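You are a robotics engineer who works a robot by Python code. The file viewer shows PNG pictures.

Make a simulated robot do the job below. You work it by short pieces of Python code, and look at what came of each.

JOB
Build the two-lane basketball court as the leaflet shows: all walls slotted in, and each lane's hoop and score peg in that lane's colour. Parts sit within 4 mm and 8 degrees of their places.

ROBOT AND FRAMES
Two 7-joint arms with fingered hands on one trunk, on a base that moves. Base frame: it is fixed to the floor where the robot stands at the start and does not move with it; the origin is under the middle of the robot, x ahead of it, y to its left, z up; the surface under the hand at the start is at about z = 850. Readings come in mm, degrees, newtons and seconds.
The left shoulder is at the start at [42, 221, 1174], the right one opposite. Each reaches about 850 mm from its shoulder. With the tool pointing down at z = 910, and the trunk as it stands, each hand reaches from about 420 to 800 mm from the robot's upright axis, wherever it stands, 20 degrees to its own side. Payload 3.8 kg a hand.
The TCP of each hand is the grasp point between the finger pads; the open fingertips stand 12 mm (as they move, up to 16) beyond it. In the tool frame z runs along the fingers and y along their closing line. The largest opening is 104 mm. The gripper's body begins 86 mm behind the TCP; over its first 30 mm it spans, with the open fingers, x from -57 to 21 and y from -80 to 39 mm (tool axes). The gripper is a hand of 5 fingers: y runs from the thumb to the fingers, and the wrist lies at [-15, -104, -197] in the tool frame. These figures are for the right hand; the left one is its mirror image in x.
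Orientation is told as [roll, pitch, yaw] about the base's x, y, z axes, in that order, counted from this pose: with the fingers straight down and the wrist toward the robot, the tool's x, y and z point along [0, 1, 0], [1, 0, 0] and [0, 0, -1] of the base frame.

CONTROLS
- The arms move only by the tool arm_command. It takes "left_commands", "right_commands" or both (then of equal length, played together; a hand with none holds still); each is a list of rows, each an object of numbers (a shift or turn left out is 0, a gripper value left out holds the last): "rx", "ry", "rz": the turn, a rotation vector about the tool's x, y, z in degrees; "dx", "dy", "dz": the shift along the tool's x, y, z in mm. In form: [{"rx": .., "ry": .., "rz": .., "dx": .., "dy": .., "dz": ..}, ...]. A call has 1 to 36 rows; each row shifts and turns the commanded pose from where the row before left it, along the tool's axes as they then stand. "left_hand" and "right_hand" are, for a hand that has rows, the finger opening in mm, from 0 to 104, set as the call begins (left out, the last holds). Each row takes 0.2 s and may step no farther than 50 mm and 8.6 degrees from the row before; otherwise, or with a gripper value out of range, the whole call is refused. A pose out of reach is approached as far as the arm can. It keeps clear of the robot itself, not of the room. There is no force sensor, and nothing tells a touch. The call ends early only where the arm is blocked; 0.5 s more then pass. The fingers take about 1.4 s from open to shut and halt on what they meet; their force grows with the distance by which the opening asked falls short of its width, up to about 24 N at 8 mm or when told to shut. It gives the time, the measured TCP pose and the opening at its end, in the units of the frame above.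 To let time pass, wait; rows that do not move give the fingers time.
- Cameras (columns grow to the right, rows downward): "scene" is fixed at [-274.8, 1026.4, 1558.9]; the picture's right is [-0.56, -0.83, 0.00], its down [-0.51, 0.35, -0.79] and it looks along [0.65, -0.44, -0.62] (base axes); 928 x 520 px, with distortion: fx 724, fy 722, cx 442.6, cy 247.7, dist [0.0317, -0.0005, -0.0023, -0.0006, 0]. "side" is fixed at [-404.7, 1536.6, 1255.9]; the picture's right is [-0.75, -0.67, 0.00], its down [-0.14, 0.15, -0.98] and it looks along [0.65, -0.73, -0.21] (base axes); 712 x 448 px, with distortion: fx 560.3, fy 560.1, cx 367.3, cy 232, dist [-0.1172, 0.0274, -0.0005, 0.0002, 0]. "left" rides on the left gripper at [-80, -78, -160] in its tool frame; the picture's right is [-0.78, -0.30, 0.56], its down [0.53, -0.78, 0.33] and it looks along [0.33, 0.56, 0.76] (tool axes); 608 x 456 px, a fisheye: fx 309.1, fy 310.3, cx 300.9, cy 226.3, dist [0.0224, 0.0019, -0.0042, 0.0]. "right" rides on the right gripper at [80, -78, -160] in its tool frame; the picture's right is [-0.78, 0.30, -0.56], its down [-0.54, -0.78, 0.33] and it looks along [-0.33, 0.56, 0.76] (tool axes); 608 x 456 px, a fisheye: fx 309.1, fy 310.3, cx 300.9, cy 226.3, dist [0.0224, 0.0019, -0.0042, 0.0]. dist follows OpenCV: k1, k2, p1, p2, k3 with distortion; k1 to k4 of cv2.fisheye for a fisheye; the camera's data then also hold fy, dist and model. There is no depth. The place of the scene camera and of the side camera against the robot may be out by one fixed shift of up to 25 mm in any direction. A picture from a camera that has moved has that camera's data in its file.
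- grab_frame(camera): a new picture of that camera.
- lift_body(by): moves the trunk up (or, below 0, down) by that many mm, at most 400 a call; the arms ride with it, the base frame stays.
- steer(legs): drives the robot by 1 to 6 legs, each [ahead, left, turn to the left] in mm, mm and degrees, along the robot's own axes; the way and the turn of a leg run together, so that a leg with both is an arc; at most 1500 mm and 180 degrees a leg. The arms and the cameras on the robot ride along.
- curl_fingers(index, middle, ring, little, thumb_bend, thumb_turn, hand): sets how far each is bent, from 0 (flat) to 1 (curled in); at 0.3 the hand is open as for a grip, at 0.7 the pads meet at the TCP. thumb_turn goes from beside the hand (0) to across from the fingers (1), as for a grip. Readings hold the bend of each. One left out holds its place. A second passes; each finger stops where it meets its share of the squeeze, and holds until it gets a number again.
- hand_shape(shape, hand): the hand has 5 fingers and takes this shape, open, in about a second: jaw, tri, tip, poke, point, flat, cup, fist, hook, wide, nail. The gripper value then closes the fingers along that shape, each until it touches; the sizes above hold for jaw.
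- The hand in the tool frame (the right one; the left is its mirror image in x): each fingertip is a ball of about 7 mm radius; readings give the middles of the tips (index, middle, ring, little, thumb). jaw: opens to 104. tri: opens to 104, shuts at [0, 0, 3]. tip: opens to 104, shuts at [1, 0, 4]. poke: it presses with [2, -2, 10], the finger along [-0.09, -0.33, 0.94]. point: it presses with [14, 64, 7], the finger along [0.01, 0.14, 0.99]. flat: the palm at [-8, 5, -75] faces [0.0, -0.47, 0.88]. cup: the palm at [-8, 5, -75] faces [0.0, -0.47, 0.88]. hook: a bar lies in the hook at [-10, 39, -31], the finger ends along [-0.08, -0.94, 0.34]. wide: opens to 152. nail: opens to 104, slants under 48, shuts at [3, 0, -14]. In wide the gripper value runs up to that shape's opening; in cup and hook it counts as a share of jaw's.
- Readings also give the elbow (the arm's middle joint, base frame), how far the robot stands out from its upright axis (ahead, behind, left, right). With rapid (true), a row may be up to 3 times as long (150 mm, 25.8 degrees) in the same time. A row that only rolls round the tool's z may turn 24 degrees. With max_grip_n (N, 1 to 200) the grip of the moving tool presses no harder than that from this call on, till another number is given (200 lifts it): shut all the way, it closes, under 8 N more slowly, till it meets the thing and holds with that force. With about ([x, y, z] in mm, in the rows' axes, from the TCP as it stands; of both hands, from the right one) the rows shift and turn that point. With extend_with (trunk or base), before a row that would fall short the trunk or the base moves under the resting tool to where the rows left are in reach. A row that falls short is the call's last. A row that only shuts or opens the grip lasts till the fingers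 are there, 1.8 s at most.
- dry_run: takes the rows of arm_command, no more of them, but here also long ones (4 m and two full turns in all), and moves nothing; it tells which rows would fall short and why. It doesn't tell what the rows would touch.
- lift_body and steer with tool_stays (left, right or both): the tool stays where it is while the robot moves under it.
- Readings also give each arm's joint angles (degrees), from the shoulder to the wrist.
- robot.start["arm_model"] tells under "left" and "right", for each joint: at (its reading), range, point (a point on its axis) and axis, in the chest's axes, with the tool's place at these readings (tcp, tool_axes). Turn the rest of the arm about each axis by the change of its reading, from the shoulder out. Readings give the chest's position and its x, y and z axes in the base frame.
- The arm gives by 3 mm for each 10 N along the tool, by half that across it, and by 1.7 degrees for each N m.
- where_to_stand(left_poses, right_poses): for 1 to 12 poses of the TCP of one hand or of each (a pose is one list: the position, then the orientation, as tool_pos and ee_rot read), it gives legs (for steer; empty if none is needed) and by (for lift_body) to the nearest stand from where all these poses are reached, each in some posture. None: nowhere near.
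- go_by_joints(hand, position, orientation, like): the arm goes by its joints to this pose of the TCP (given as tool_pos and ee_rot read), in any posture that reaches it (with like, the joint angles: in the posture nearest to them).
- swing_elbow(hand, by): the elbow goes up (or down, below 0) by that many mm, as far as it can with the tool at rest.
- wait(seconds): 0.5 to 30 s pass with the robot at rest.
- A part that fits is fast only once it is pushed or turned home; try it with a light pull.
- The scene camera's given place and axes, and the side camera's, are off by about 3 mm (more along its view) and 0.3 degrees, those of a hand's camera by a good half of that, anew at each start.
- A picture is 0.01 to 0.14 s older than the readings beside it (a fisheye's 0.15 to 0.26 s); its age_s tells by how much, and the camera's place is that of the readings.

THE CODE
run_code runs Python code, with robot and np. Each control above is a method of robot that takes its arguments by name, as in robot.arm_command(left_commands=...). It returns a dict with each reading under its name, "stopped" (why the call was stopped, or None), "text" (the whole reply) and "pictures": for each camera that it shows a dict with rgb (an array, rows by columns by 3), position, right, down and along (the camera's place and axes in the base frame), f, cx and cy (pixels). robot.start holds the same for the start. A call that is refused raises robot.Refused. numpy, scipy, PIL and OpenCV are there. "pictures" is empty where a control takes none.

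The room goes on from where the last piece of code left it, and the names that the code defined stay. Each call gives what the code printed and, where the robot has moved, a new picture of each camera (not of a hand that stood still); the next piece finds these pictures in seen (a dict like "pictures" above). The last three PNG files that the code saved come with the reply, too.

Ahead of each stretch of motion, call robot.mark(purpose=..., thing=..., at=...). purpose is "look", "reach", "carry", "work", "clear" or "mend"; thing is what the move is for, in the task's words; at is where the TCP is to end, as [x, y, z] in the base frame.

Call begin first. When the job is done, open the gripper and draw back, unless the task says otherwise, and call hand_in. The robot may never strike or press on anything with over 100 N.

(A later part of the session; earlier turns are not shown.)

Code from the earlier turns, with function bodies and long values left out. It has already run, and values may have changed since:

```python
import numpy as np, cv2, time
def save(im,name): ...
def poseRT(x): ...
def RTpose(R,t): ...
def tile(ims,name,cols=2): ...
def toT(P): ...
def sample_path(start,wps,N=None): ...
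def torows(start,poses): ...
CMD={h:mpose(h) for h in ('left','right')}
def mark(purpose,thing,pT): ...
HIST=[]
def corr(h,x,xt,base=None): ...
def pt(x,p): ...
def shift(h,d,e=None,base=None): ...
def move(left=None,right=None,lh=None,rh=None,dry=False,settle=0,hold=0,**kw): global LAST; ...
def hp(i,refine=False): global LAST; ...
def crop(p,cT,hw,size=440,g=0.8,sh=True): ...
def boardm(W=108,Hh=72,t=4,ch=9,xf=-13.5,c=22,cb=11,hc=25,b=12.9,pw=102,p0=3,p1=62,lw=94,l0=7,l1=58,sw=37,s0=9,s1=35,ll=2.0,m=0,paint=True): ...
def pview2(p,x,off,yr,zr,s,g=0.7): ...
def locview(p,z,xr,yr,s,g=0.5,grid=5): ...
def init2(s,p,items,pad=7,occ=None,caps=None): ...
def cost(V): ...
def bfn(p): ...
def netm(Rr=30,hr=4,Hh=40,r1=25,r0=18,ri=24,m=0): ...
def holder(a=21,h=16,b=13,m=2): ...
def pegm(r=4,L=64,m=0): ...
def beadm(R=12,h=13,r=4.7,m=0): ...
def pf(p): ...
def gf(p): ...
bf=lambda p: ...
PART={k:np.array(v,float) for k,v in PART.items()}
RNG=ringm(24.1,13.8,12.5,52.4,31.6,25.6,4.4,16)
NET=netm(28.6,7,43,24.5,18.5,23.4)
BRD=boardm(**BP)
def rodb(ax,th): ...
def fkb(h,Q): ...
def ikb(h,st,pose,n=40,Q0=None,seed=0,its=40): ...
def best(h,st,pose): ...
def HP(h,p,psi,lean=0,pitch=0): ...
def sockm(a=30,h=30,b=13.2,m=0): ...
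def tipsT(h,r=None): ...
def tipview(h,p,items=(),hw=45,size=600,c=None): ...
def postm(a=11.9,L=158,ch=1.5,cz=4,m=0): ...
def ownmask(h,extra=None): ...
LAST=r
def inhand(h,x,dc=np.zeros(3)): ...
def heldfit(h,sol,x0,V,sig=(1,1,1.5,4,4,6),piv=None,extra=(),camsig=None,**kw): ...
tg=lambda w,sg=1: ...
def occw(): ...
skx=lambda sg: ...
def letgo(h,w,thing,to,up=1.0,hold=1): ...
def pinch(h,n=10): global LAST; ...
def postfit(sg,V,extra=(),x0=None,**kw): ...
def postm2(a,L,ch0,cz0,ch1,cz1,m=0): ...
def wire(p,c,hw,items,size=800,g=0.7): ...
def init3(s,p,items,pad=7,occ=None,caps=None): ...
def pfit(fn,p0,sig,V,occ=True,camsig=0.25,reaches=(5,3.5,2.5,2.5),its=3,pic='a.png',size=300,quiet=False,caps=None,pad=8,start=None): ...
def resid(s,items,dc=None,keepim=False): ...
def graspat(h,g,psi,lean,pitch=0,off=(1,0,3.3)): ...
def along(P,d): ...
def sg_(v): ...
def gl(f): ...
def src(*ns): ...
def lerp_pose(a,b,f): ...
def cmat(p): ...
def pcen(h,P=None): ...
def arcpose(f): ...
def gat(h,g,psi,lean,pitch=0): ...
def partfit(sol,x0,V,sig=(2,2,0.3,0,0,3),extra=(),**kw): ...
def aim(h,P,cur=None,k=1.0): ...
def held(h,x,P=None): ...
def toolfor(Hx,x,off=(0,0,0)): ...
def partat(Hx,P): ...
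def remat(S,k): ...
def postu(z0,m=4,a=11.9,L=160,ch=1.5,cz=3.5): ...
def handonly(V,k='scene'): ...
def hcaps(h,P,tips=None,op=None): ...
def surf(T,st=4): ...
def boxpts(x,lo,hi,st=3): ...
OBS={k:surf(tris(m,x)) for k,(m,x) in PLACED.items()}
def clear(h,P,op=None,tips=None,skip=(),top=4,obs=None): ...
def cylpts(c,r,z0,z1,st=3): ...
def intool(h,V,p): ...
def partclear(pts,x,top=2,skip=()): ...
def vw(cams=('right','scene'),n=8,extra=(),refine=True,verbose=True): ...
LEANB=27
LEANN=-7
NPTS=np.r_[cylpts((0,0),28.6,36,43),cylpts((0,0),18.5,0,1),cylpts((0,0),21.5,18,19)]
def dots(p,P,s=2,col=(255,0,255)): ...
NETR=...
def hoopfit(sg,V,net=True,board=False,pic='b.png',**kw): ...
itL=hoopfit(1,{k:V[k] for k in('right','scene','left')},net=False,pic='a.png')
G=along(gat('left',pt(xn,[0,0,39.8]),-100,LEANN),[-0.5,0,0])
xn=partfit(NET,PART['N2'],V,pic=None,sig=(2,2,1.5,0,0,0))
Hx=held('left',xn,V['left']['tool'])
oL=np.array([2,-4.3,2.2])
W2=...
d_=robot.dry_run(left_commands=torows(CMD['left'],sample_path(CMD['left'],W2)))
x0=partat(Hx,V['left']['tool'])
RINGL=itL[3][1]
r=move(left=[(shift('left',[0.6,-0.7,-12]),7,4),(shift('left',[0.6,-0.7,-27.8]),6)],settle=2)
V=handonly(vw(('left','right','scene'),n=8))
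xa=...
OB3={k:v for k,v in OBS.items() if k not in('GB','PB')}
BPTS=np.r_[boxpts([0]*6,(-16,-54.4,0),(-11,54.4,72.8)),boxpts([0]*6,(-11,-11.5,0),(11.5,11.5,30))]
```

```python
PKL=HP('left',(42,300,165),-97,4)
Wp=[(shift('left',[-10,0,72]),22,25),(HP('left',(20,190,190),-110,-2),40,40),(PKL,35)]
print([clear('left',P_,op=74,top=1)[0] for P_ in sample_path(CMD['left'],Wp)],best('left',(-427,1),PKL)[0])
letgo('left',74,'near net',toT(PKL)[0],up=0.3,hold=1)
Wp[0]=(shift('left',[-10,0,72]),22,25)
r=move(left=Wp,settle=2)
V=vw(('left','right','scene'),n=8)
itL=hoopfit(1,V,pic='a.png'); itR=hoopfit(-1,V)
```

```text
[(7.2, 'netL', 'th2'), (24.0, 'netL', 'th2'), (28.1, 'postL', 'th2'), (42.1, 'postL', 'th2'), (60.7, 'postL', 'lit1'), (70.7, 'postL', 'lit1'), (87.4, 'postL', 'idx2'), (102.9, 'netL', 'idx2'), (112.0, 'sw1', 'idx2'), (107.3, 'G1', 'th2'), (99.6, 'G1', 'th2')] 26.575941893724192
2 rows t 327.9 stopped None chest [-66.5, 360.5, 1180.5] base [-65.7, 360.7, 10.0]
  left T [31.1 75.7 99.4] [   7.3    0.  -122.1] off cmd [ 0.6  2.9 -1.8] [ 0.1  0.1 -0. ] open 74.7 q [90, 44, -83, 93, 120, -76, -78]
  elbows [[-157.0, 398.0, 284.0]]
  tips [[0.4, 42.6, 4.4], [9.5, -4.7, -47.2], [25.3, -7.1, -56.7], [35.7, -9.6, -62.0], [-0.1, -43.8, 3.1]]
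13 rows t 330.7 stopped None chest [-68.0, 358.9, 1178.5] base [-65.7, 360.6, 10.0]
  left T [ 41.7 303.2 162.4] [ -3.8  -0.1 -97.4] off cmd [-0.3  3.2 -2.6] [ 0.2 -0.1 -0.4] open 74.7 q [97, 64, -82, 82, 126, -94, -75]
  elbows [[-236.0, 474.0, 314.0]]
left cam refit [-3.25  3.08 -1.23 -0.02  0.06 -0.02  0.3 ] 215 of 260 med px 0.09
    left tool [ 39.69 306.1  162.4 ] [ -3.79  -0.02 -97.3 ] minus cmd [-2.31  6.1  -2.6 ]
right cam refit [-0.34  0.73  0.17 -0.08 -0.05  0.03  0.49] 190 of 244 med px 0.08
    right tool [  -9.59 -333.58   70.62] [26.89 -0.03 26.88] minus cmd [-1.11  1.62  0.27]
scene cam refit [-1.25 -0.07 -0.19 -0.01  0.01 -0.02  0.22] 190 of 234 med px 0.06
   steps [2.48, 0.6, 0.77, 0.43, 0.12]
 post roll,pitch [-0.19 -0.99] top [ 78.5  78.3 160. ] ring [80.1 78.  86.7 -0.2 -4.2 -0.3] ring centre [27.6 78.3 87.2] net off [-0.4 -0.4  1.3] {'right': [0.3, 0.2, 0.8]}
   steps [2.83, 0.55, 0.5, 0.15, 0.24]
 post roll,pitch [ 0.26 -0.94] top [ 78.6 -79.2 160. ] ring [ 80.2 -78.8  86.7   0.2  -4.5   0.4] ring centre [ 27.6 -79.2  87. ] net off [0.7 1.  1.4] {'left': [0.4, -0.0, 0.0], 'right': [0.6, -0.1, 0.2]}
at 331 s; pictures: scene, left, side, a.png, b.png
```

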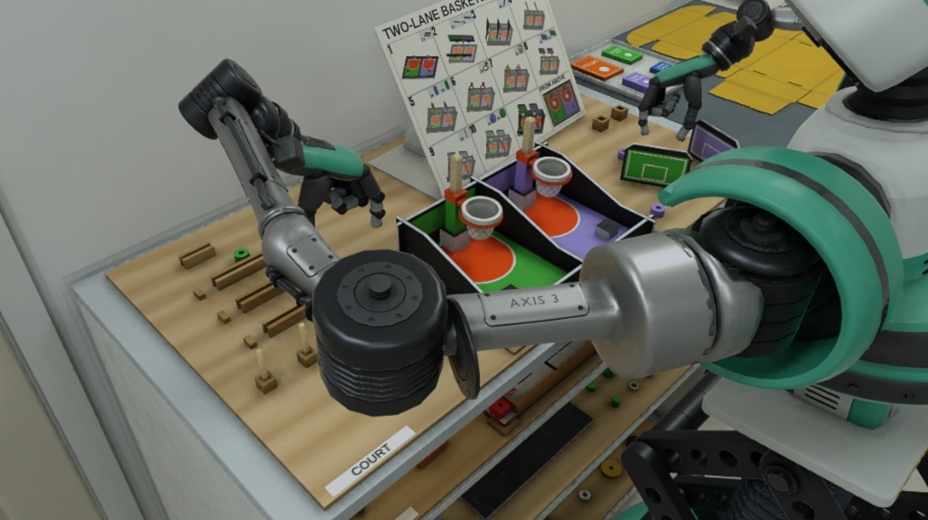

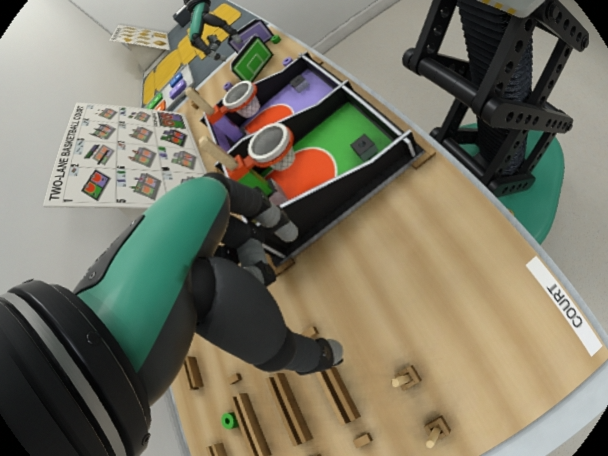

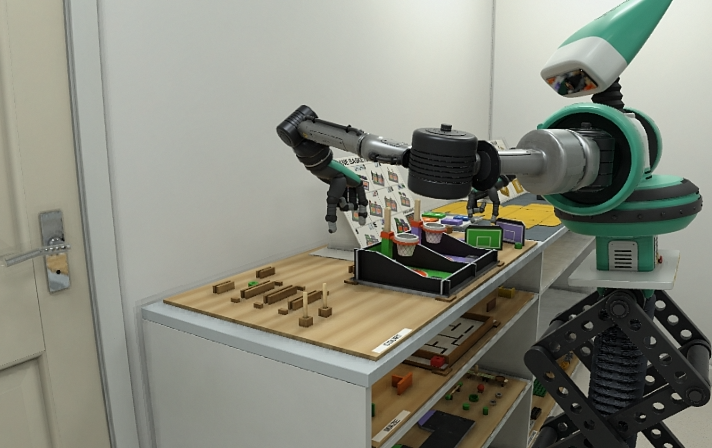

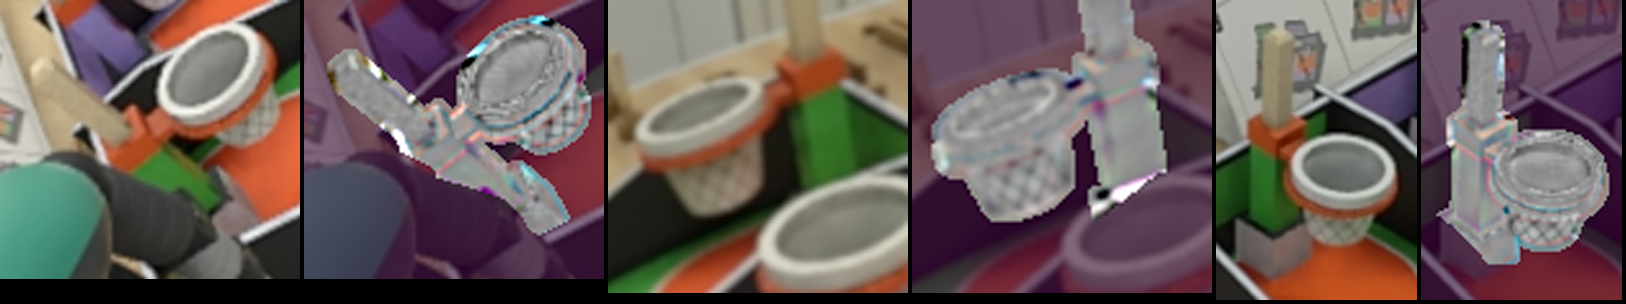

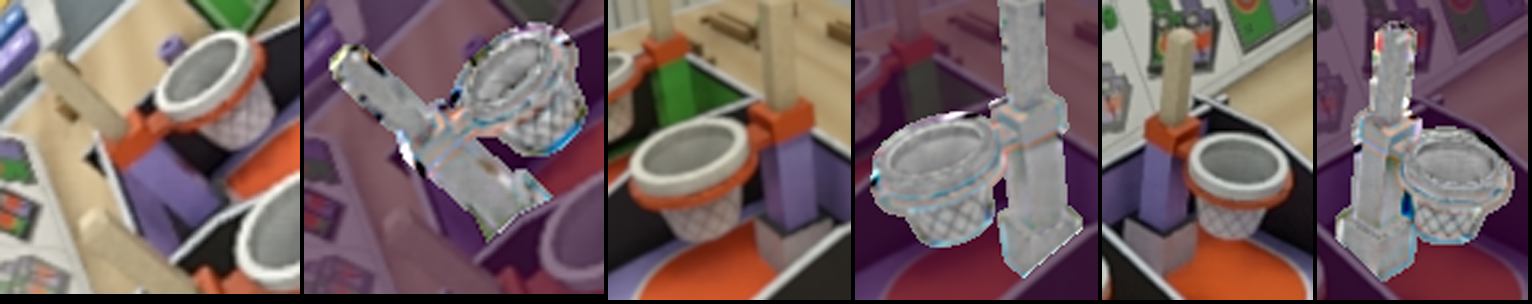

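```python
POSTL=itL[0][1].copy(); POSTR=itR[0][1].copy()
OBS['postL']=boxpts(POSTL,(-6,-6,30),(6,6,160)); OBS['postR']=boxpts(POSTR,(-6,-6,30),(6,6,160))
xb=partfit(BRD,PART['GB'],{'right':V['right']},sig=(2,2,1.5,0,0,2))
GPB=np.array([0.5,0,24]); G=gat('right',pt(xb,GPB),xb[5]+90,LEANB)
print(intool('right',V,pt(xb,GPB)))
mark('reach','green backboard',toT(G)[0])
r=move(right=[(aim('right',G,V['right']['tool']),15)],settle=2,rh=40); print(r['right_fingertips'])
V=vw(('right',),n=6)
xb=partfit(BRD,xb,V,sig=(2,2,1.5,0,0,2),pic='b.png')
print('in tool',intool('right',V,pt(xb,GPB)))
save(crop(V['right'],pt(xb,GPB),60,size=600,g=0.6),'a.png')
```

```text
steps [2.32, 2.52, 1.31, 0.34, 0.02]
 part [-22.78, -308.75, -11.99, 0.0, 0.0, -63.06] sd [0.07, 0.09, 0.24, 0.0, 0.0, 0.03] {'right': (5244, 3.6)} {}
[-1.89 -0.57 64.76]
8 rows t 332.4 stopped None chest [-67.9, 359.1, 1178.5] base [-65.7, 360.6, 10.0]
  right T [ -21.6 -310.4   15.2] [27.   0.  26.8] off cmd [-1.   2.1  0.6] [-0.1 -0.   0. ] open 40.8 q [50, 92, -64, 108, 128, -41, -26]
  elbows [[-369.0, -512.0, 302.0]]
[[0.2, 26.8, 3.9], [-8.8, -3.9, -46.5], [-24.7, -6.8, -54.9], [-35.5, -7.6, -60.4], [0.0, -27.3, 3.7]]
right cam refit [-1.01  1.69 -0.72 -0.11 -0.11  0.01  0.48] 183 of 218 med px 0.08
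    right tool [ -22.5  -311.53   14.74] [26.88 -0.03 26.85] minus cmd [-1.88  0.9   0.11]
   steps [0.98, 1.96, 0.37, 0.97, 0.38, 0.02]
 part [-22.48, -308.91, -14.57, 0.0, 0.0, -63.08] sd [0.08, 0.06, 0.2, 0.0, 0.0, 0.02] {'right': (5906, 3.2)} {}
in tool [-0.77  1.19  5.57]
at 332 s; pictures: scene, right, side, b.png, a.png
```

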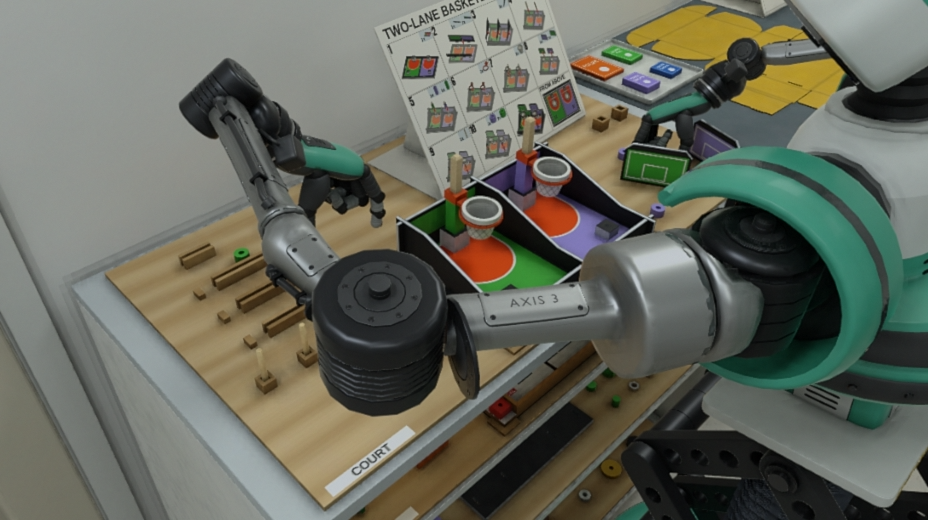

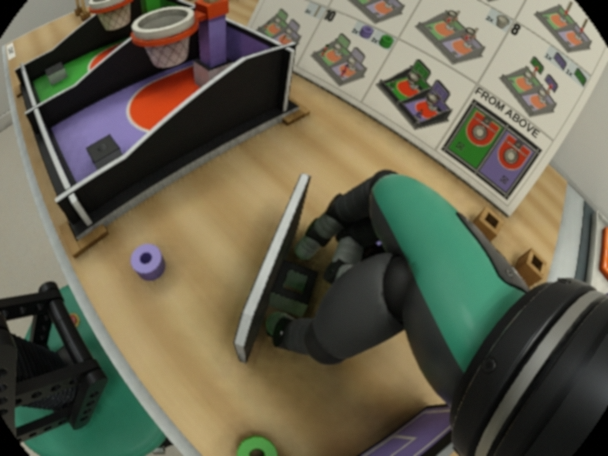

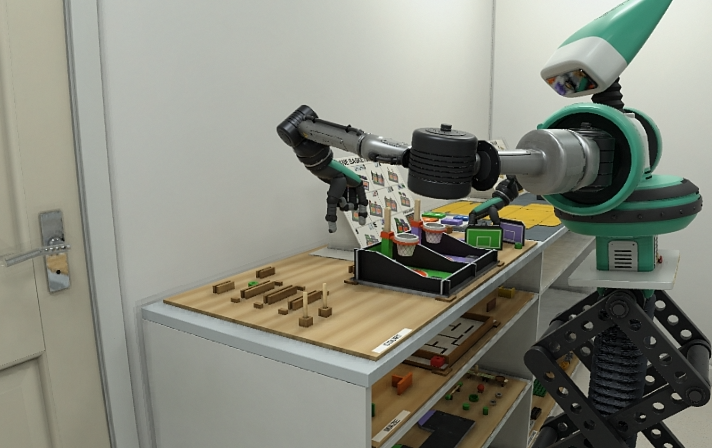

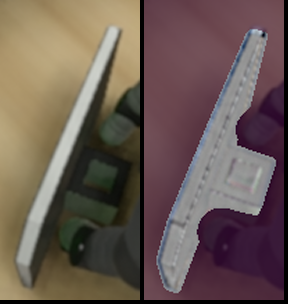

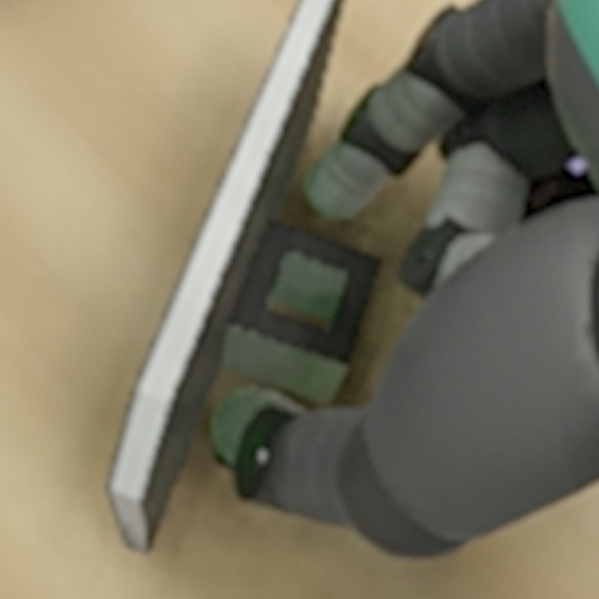

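```python
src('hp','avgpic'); print(len(HIST),[ (i,HIST[i]['cam'],HIST[i]['r']['time_s']) for i in range(len(HIST)-5,len(HIST))])
Vn=vw(('right','scene','left'),n=8)
i_prev=[i for i in range(len(HIST)) if HIST[i]['cam']=='right' and HIST[i]['r']['time_s']<331][-1]
ph=hp(i_prev,refine=True); ph['cam']='right'
VV={'right':Vn['right'],'right2':ph,'scene':Vn['scene']}
def bf_(p): return [(boardm(W=p[3],Hh=p[4],t=p[5],ch=p[6],xf=p[7],c=p[8],cb=p[9],hc=p[10],b=p[11],paint=True),[p[0],p[1],-10,0,0,p[2]])]
pb_=pfit(bf_,[-22.3,-309,-63.1,108.8,72.8,4.9,9,-16,23,11.3,30,12.8],[2,2,1,3,3,.5,2,1,1,1,2,.5],VV,camsig=0.4,size=400)
```

```text
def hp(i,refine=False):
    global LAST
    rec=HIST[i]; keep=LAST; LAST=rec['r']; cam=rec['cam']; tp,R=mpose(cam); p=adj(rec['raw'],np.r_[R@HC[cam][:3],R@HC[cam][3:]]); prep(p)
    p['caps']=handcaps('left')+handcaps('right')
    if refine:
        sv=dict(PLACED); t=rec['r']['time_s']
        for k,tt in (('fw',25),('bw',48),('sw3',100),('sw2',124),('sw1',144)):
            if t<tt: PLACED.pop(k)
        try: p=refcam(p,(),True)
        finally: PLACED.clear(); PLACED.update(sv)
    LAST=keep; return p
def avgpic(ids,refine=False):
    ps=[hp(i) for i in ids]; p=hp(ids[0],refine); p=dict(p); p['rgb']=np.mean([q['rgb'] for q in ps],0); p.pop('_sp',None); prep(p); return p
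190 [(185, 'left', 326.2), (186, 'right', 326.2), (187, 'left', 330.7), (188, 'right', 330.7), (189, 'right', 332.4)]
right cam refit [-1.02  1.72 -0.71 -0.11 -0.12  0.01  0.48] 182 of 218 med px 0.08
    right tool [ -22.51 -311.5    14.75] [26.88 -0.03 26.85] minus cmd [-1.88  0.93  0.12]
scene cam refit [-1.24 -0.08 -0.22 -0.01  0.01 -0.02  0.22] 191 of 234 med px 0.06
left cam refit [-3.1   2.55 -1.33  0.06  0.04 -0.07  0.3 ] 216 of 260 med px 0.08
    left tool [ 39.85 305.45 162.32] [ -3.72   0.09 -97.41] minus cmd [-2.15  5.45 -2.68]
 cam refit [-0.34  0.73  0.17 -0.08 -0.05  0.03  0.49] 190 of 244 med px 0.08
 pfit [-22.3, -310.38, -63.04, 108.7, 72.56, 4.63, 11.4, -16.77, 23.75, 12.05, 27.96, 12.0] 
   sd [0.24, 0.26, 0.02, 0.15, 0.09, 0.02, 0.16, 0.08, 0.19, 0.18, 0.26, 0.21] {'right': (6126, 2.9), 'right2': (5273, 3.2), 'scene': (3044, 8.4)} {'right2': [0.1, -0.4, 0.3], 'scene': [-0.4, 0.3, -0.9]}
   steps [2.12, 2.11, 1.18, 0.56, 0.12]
at 332 s; pictures: a.png
```

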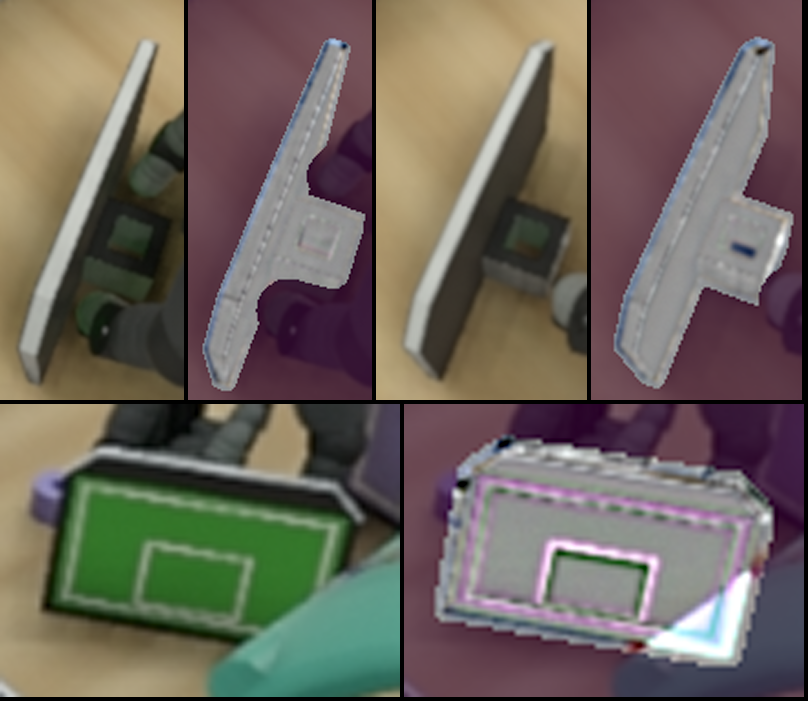

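```python
print([(np.round(g_[3].min(0),1).tolist(),np.round(g_[3].max(0),1).tolist(), None if h_ is None else np.round(h_[3].max(0),1).tolist()) for g_,h_,_,_ in BRD[3:]])
def bf_(p): return [(boardm(W=108.7,Hh=72.5,t=4.7,ch=11.4,xf=-16.75,c=24,cb=12,hc=28,b=12.4,pw=p[3],p0=p[4],p1=p[5],lw=p[6],l0=p[7],l1=p[8],sw=p[9],s0=p[10],s1=p[11]),[p[0],p[1],-10,0,0,p[2]])]
g3,g4,g5=[BRD[i][0][3] for i in(3,4,5)]
p0_=[-22.3,-310.4,-63.05,2*g3[:,1].max(),g3[:,2].min(),g3[:,2].max(),2*g4[:,1].max(),g4[:,2].min(),g4[:,2].max(),2*g5[:,1].max(),g5[:,2].min(),g5[:,2].max()]
pb_=pfit(bf_,p0_,[1,1,.5]+[1.5]*9,VV,camsig=0.4,size=300)
BRD=bf_(pb_)[0][0]; xb=np.array(bf_(pb_)[0][1])
BPTS=np.r_[boxpts([0]*6,(-16.8,-54.4,0),(-12,54.4,72.5)),boxpts([0]*6,(-12,-12,0),(12,12,28))]
V=Vn; pc=pcen('right',V['right']['tool']); R_,t_=poseRT(xb); print('pinch centre in board',R_.T@(pc-t_))
```

```text
[([-16.0, -51.0, 3.0], [-15.0, 51.0, 63.0], None), ([-16.0, -47.2, 6.5], [-15.0, 47.2, 59.0], [-14.0, 44.9, 56.8]), ([-16.0, -20.0, 9.0], [-15.0, 20.0, 38.3], [-14.0, 17.8, 36.1])]
 pfit [-22.3, -310.27, -63.04, 100.69, 5.35, 61.6, 94.37, 5.49, 58.75, 40.12, 8.89, 38.02] 
   sd [0.23, 0.24, 0.01, 0.4, 0.51, 0.18, 0.17, 0.2, 0.11, 0.22, 0.21, 0.16] {'right': (6121, 2.9), 'right2': (5285, 3.1), 'scene': (3045, 6.8)} {'right': [0.2, 0.0, 0.6], 'right2': [0.1, -0.4, 0.5], 'scene': [-0.4, 0.3, -0.8]}
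   steps [5.27, 2.03, 1.48, 1.25, 0.44, 0.5, 0.35]
pinch centre in board [-0.81 -0.99 21.41]
at 332 s; pictures: a.png
```

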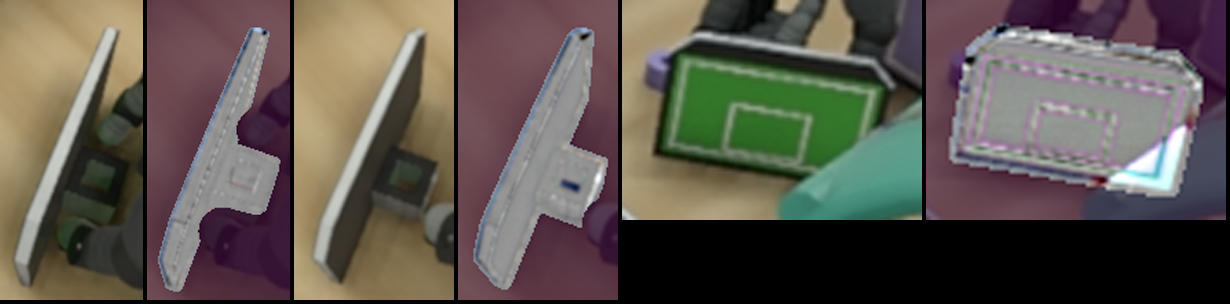

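```python
Hx=held('right',xb,V['right']['tool'])
r=pinch('right',7.8)
mark('carry','green backboard',toT(toolfor(Hx,[80,78.1,100,0,0,0]))[0])
r=move(right=[(shift('right',[0,0,7]),3)],settle=3); print(r['right_fingertips'],r['right_gripper_width'])
V=vw(('right','scene'),n=6)
xb2=heldfit('right',BRD,partat(Hx,V['right']['tool']),V,sig=(2,2,2,3,3,3),pic='b.png')
R_,t_=poseRT(xb2); print('pinch centre in board',R_.T@(pcen('right',V['right']['tool'])-t_))
```

```text
pinch t 334.1 open 20.4 [[0.0, 16.3, 4.1], [-7.9, -2.7, -52.7], [-25.2, -8.3, -59.7], [-35.1, -7.9, -65.9], [-0.3, -17.7, 2.9]] None
7 rows t 335.7 stopped None chest [-67.9, 359.1, 1178.4] base [-65.7, 360.7, 10.0]
  right T [ -21.1 -312.4   23.2] [27.   0.  26.8] off cmd [-0.4  0.   1.6] [-0.1 -0.   0. ] open 20.3 q [50, 92, -64, 109, 128, -42, -26]
  elbows [[-369.0, -516.0, 304.0]]
[[0.0, 16.3, 4.1], [-7.7, -2.1, -58.1], [-25.2, -3.8, -66.0], [-38.2, -4.5, -71.5], [-0.3, -17.7, 2.9]] 20.3
right cam refit [-1.56 -0.71 -0.22 -0.07 -0.05  0.17  0.47] 181 of 229 med px 0.1
    right tool [ -21.71 -310.65   22.24] [26.87 -0.03 26.89] minus cmd [-1.09  1.78  0.6 ]
scene cam refit [-1.25 -0.08 -0.19 -0.01  0.01 -0.02  0.22] 191 of 234 med px 0.06
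   steps [2.88, 1.08, 0.13, 0.1, 0.1]
 held [-22.94, -310.36, -1.94, -0.58, -0.34, -62.85] d [-1.3, -0.72, 0.59, -0.55, 0.36, 0.14] sd [0.22, 0.24, 0.24, 0.04, 0.05, 0.02] {'right': (5888, 3.0), 'scene': (3075, 6.5)} {'right': [0.2, -0.1, 0.5], 'scene': [-0.2, 0.1, -0.5]}
pinch centre in board [-0.51  0.06 20.99]
at 336 s; pictures: scene, right, side, b.png
```

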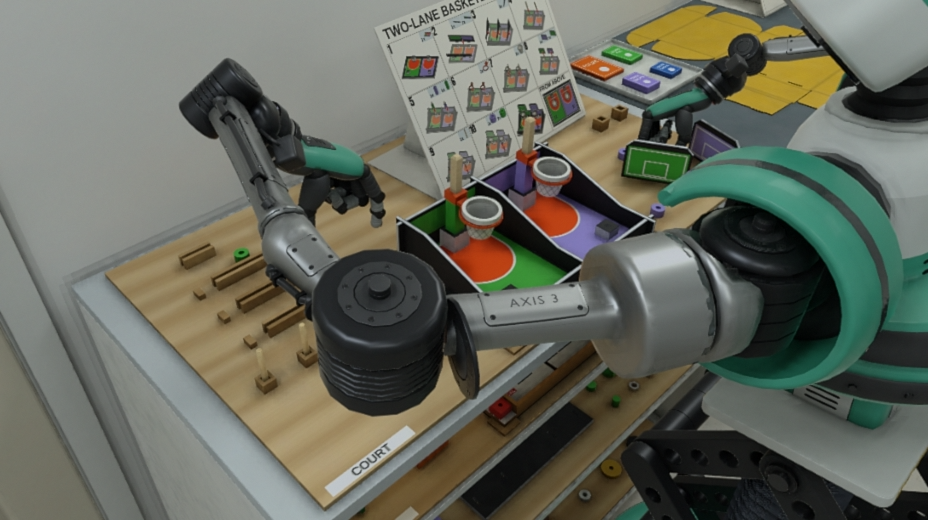

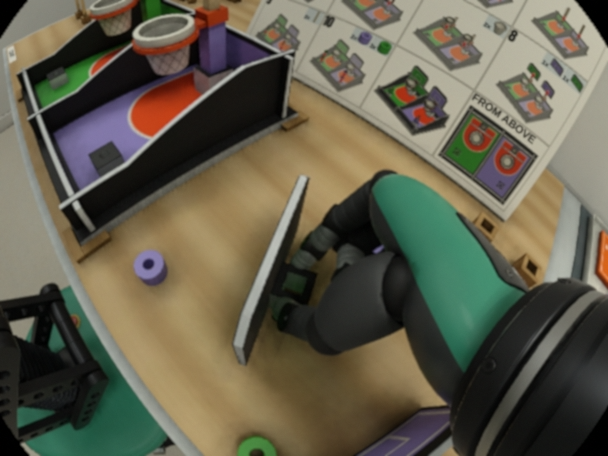

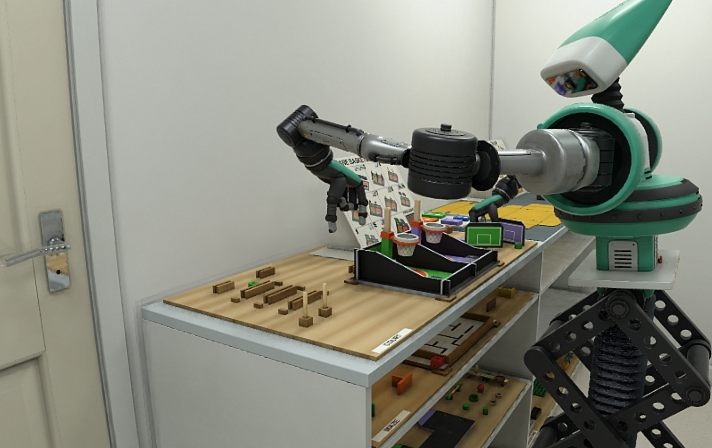

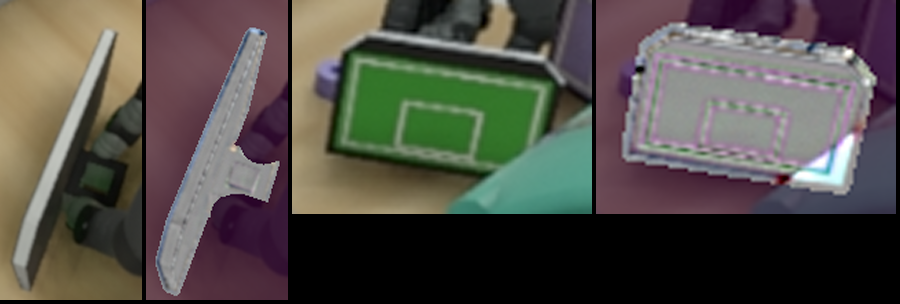

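```python
print(LAST['time_s'])
Hx=held('right',xb2,V['right']['tool']); oR=np.array([1.1,-2.2,-0.3]); OBS.pop('GB',None)
def onpost(X,w): 
    R_,_=poseRT(np.array(X,float)); return RTpose(R_,pt(X,[0,0,w]))
xt=onpost(POSTL,168); print(xt)
W2=[(shift('right',[0,0,40]),12,20),(toolfor(Hx,[0,-225,150,0,0,-42]),26,60),(toolfor(Hx,[42,-50,192,0,0,-14]),26,50),(toolfor(Hx,[73,58,184,0,-0.5,-1],oR),26,18),(toolfor(Hx,xt,oR),9)]
for P_ in sample_path(CMD['right'],W2): x_=partat(Hx,P_); print(np.round(x_),clear('right',P_,top=1),partclear(BPTS,x_))
d_=robot.dry_run(right_commands=torows(CMD['right'],sample_path(CMD['right'],W2))); print(d_['text'][:200])
```

```text
335.7
[ 78.37  78.28 167.98  -0.19  -0.99   0.  ]
[ -22. -312.    4.   -1.   -0.  -63.] [(35.9, 'pb2', 'lit1')] [(43.4, 'gb1'), (55.2, 'pb2')]
[ -22. -312.   15.   -1.   -0.  -63.] [(46.2, 'pb2', 'lit1')] [(44.9, 'gb1'), (56.3, 'pb2')]
[ -22. -311.   29.   -1.   -0.  -63.] [(58.2, 'pb2', 'lit1')] [(50.9, 'gb1'), (60.4, 'pb2')]
[ -20. -304.   47.   -1.   -0.  -61.] [(73.7, 'pb2', 'lit1')] [(65.5, 'gb1'), (70.2, 'pb2')]
[ -16. -290.   66.   -0.   -0.  -58.] [(92.2, 'pb2', 'lit1')] [(86.6, 'pb2'), (87.3, 'pb1')]
[ -13. -275.   86.   -0.   -0.  -54.] [(109.3, 'sw3', 'idx2')] [(76.7, 'sw3'), (97.2, 'pb1')]
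[  -9. -259.  105.   -0.   -0.  -50.] [(105.5, 'sw3', 'idx2')] [(71.4, 'sw3'), (99.7, 'bw')]
[  -5. -243.  124.   -0.   -0.  -47.] [(104.5, 'sw3', 'idx2')] [(72.9, 'sw3'), (89.7, 'ringR')]
[   0. -224.  139.   -0.    0.  -43.] [(104.9, 'sw3', 'idx2')] [(78.7, 'netR'), (79.0, 'sw3')]
[   5. -203.  151.   -0.    0.  -39.] [(102.7, 'netR', 'idx2')] [(70.2, 'netR'), (72.6, 'ringR')]
[  11. -180.  160.   -0.    0.  -35.] [(87.9, 'postR', 'idx2')] [(59.2, 'postR'), (67.0, 'netR')]
[  16. -156.  167.   -0.    0.  -31.] [(68.6, 'postR', 'idx2')] [(43.0, 'postR'), (69.8, 'netR')]
[  22. -132.  172.   -0.    0.  -27.] [(53.1, 'postR', 'idx2')] [(38.3, 'postR'), (76.3, 'netR')]
[  28. -109.  178.   -0.    0.  -23.] [(45.3, 'postR', 'idx2')] [(38.2, 'postR'), (80.5, 'netR')]
[ 34. -85. 183.   0.  -0. -20.] [(45.9, 'postR', 'idx2')] [(33.3, 'postR'), (85.3, 'netR')]
[ 40. -61. 187.   0.  -0. -16.] [(51.4, 'postR', 'th2')] [(35.6, 'postR'), (87.3, 'postL')]
[ 46. -37. 189.   0.  -0. -13.] [(51.9, 'postR', 'th2')] [(40.3, 'postR'), (66.1, 'postL')]
[ 53. -13. 189.   0.  -0.  -9.] [(60.2, 'postR', 'th2')] [(46.8, 'postL'), (50.1, 'postR')]
[ 61.  11. 187.   0.  -0.  -6.] [(56.0, 'postL', 'idx2')] [(33.0, 'postL'), (51.5, 'postR')]
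[ 68.  35. 185.   0.  -0.  -4.] [(40.5, 'postL', 'idx2')] [(28.8, 'postL'), (63.6, 'postR')]
[ 74.  55. 181.  -0.  -1.  -1.] [(32.1, 'postL', 'idx2')] [(22.1, 'postL'), (77.9, 'postR')]
[ 77.  66. 175.  -0.  -1.  -1.] [(26.1, 'postL', 'idx2')] [(15.4, 'postL'), (75.0, 'ringL')]
[ 79.  73. 170.  -0.  -1.  -0.] [(21.3, 'postL', 'idx2')] [(10.1, 'postL'), (69.6, 'ringL')]
[ 79.  76. 168.  -0.  -1.  -0.] [(19.7, 'postL', 'idx2')] [(7.8, 'postL'), (67.2, 'ringL')]
every row is in reach
right fingertips at the last pose, as now bent (base frame): [[415.0, 540.0, 1057.0], [453.0, 527.0, 1109.0], [471.0, 529.0, 1109.0], [484.0, 530.0, 1108.0], [421.0, 506.0, 1058.
at 336 s; pictures: scene, side
```

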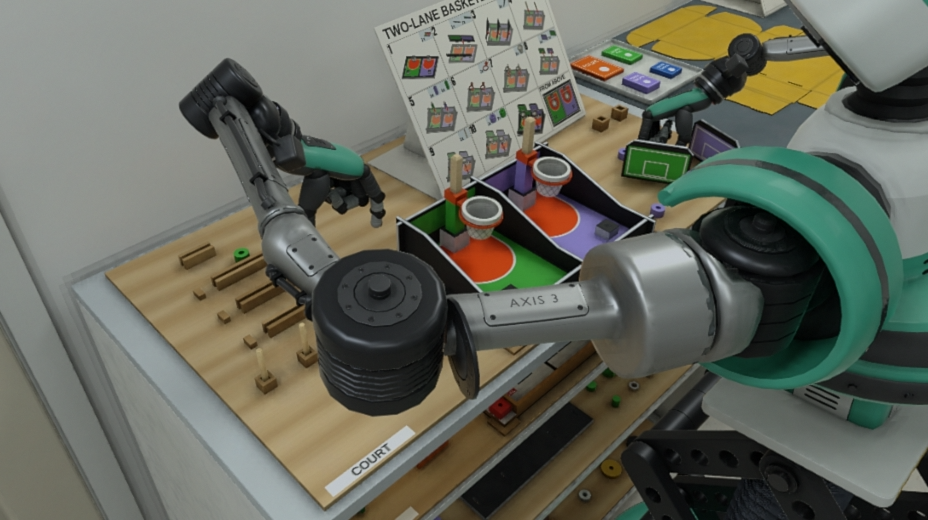

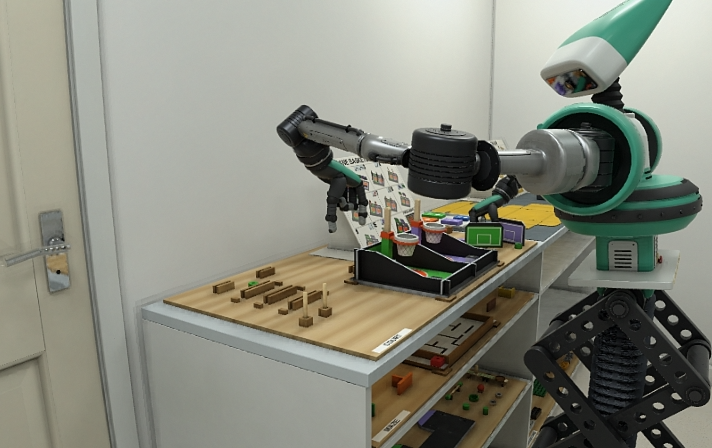

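```python
r=move(right=W2,settle=3); print(r['right_fingertips'],r['right_gripper_width'])
V=vw(('right','left','scene'),n=8)
x0=partat(Hx,V['right']['tool']); print(x0)
def hoopx(it,m0=5): return [(postu(101,m=m0),it[0][1]),(remat(RNG,m0+1),it[3][1])]
xa=heldfit('right',BRD,x0,V,sig=(1.5,1.5,1.5,2,3,2),extra=hoopx(itL),occ=occw(),camsig=0.5)
tile([wire(V[k],(72,78,185),85,[(BRD[2:3],xa),(postu(101),POSTL)],size=560) for k in ('right','left','scene')],'b.png',3)
```

```text
27 rows t 341.2 stopped None chest [-67.8, 359.2, 1178.4] base [-65.7, 360.6, 10.0]
  right T [ 80.5  78.1 191.2] [26.2 -0.4 89.5] off cmd [ 0.4  1.2 -0.6] [-0.   0.  -0.2] open 18.2 q [92, 0, -62, 40, 110, -96, -37]
  elbows [[-100.0, -194.0, 296.0]]
[[0.5, 16.3, 4.6], [-7.7, -2.1, -58.1], [-25.2, -3.8, -66.0], [-38.2, -4.5, -71.5], [-0.3, -17.7, 2.9]] 18.2
right cam refit [-1.59  1.75 -0.22 -0.17 -0.05  0.08  0.25] 286 of 498 med px 0.1
    right tool [ 79.99  80.   190.87] [26.16 -0.27 89.52] minus cmd [-0.02  3.12 -0.99]
left cam refit [-3.13  2.78 -1.26  0.06  0.05 -0.08  0.31] 213 of 260 med px 0.09
    left tool [ 39.93 305.74 162.29] [ -3.73   0.08 -97.42] minus cmd [-2.07  5.74 -2.71]
scene cam refit [-1.22 -0.09 -0.23 -0.01  0.01 -0.02  0.22] 191 of 234 med px 0.07
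[ 79.46  79.14 166.68  -0.33  -1.04  -0.23]
   steps [3.07, 0.69, 0.18, 0.23, 0.09]
 held [79.65, 78.81, 166.17, 1.44, -1.52, 1.02] d [0.05, -1.0, -0.57, 1.78, -0.48, 1.28] sd [0.06, 0.06, 0.09, 0.06, 0.03, 0.01] {'right': (7672, 6.0), 'left': (4591, 14.0), 'scene': (5229, 9.3)} {'right': [0.2, -1.0, -0.1], 'scene': [0.4, -0.3, -0.7]}
at 341 s; pictures: scene, right, side, a.png, b.png
```

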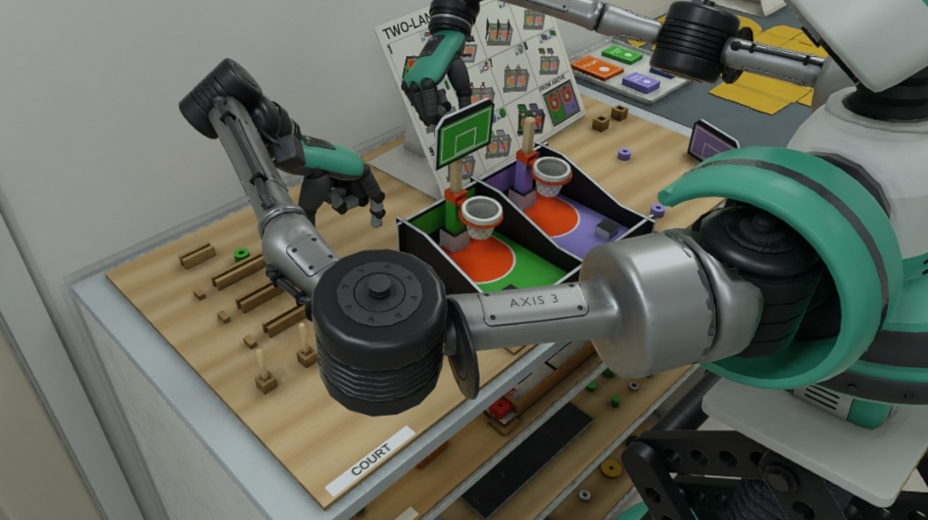

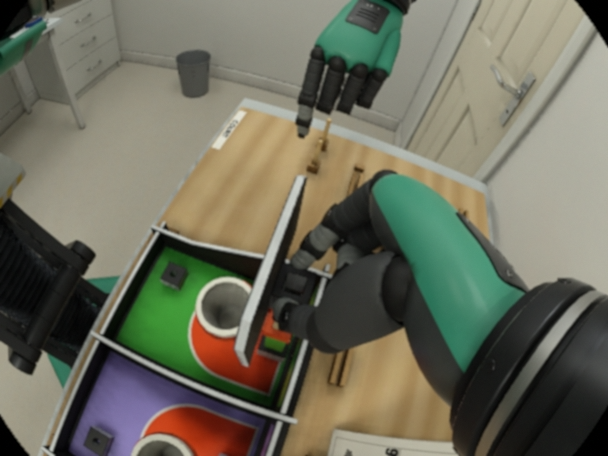

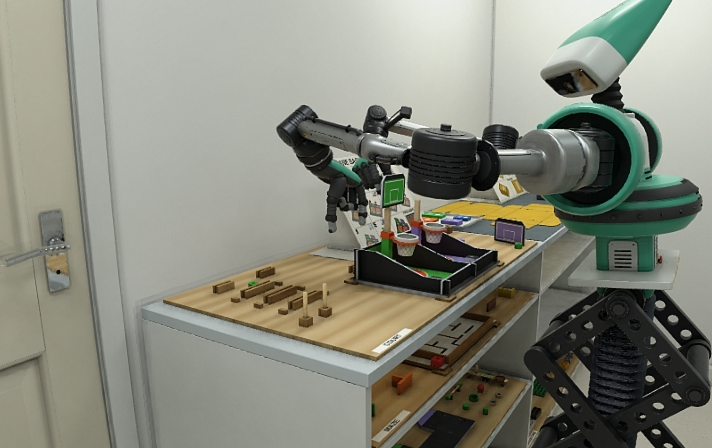

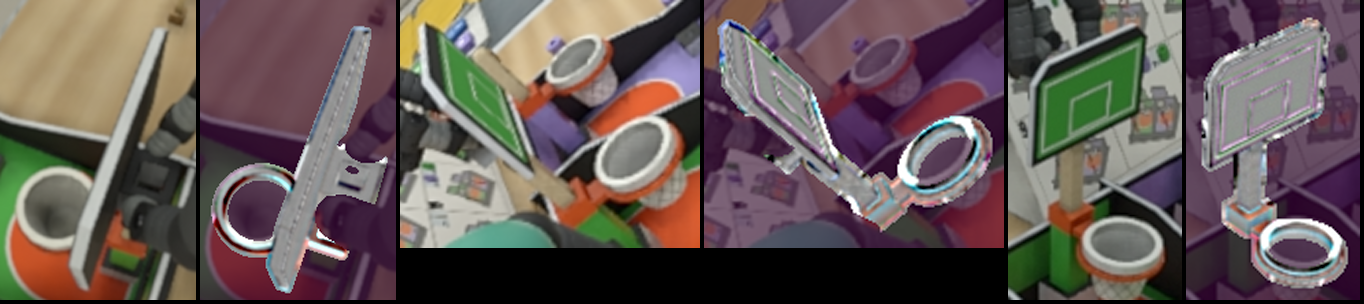

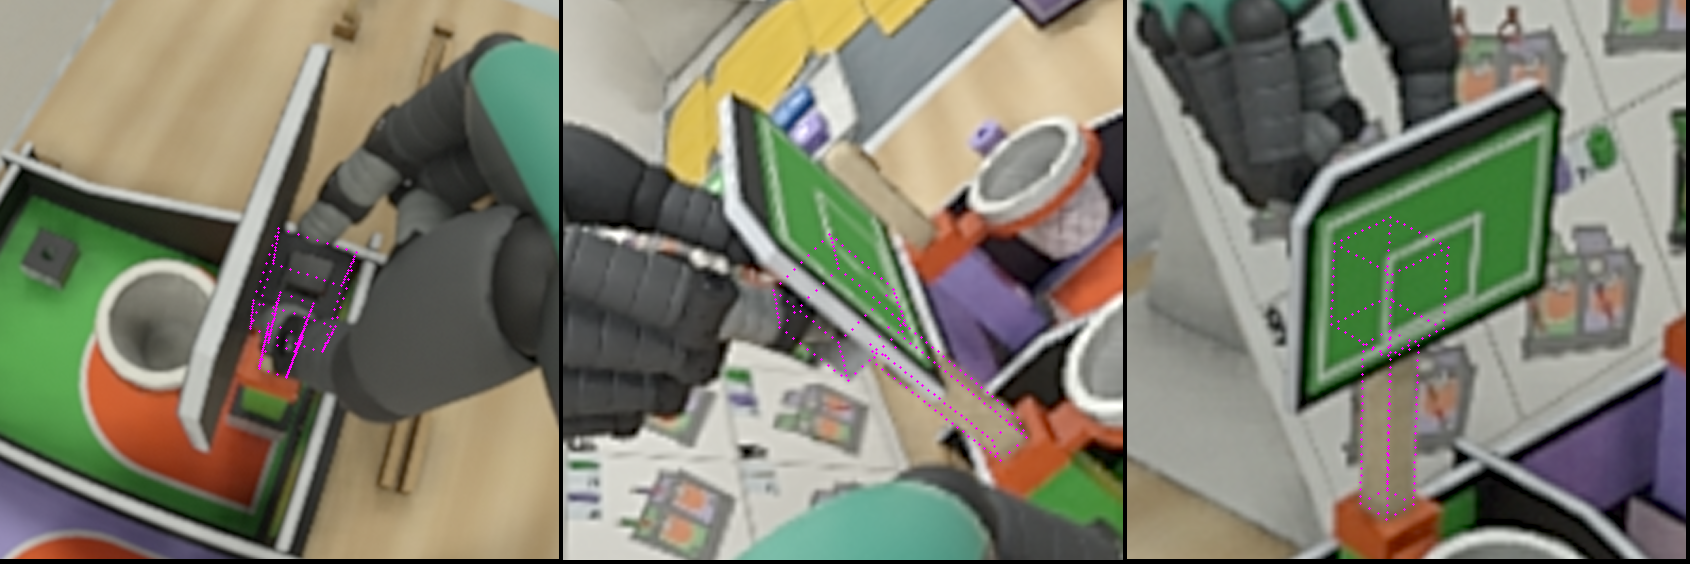

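```python
def hoopx(it,m0=5): return [(postu(101,m=m0),it[0][1]),(remat(RNG,m0+1),it[3][1]),(remat(NET,m0+3),it[4][1])]
xa=heldfit('right',BRD,xa,V,sig=(1.5,1.5,1.5,2,3,2),extra=hoopx(itL),occ=occw(),camsig=0.5,pic=None)
xt=onpost(POSTL,162.6)
r=move(right=[(corr('right',xa,xt),2.5)],settle=3); print(r['right_fingertips'],r['right_gripper_width'])
V=vw(('right','left','scene'),n=8)
xa=heldfit('right',BRD,xt,V,sig=(1.5,1.5,1.5,2,2,2),extra=hoopx(itL),occ=occw(),camsig=0.5); print(xt)
xa2=heldfit('right',BRD,xt,{k:V[k] for k in('left','scene')},sig=(1.5,1.5,1.5,2,2,2),extra=hoopx(itL),occ=occw(),camsig=0.5,pic=None)
```

```text
steps [0.79, 0.37, 0.14, 0.05]
 held [79.14, 79.3, 166.71, 1.44, -1.48, 0.99] d [-0.49, 0.49, 0.54, -0.0, 0.04, -0.02] sd [0.04, 0.05, 0.05, 0.05, 0.03, 0.01] {'right': (9093, 4.7), 'left': (5529, 10.1), 'scene': (5973, 7.4)} {'right': [-0.3, -0.6, 0.2], 'scene': [0.6, -0.6, -0.7]}
5 rows t 342.4 stopped None chest [-67.8, 359.3, 1178.4] base [-65.7, 360.7, 10.0]
  right T [ 80.   78.2 187.8] [26.8  1.2 88.7] off cmd [0.5 1.7 0. ] [ 0.1 -0.  -0. ] open 18.3 q [92, -1, -63, 39, 109, -96, -36]
  elbows [[-99.0, -192.0, 295.0]]
[[0.5, 16.3, 4.6], [-7.7, -2.1, -58.1], [-25.2, -3.8, -66.0], [-38.2, -4.5, -71.5], [-0.3, -17.7, 2.9]] 18.3
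right cam refit [-1.17  3.19  0.41 -0.22 -0.03 -0.24  0.25] 286 of 502 med px 0.11
    right tool [ 78.47  80.2  186.59] [26.83  1.56 88.51] minus cmd [-1.02  3.67 -1.19]
left cam refit [-3.01  2.65 -1.4   0.05  0.06 -0.08  0.31] 216 of 260 med px 0.09
    left tool [ 40.01 305.65 162.15] [ -3.75   0.07 -97.42] minus cmd [-1.99  5.65 -2.85]
scene cam refit [-1.22 -0.11 -0.23 -0.01  0.01 -0.02  0.22] 192 of 234 med px 0.07
   steps [1.07, 0.41, 0.14, 0.03]
 held [77.69, 79.06, 162.62, -0.0, -0.83, 0.35] d [-0.71, 0.73, 0.04, 0.19, 0.16, 0.36] sd [0.04, 0.05, 0.06, 0.05, 0.03, 0.01] {'right': (8900, 4.4), 'left': (5509, 10.1), 'scene': (5961, 7.3)} {'right': [0.0, -0.6, 0.5], 'left': [0.0, 0.4, 0.5], 'scene': [0.8, -1.1, -1.1]}
[ 78.46  78.26 162.58  -0.19  -0.99   0.  ]
   steps [1.13, 0.25, 0.27, 0.05]
 held [77.54, 79.2, 162.76, -0.17, -0.71, 0.2] d [-0.81, 0.94, 0.19, 0.01, 0.28, 0.2] sd [0.08, 0.12, 0.1, 0.06, 0.05, 0.04] {'left': (5516, 10.0), 'scene': (5967, 7.3)} {'left': [-0.0, 0.7, 0.8], 'scene': [0.6, -0.7, -0.8]}
at 342 s; pictures: scene, right, side, a.png
```

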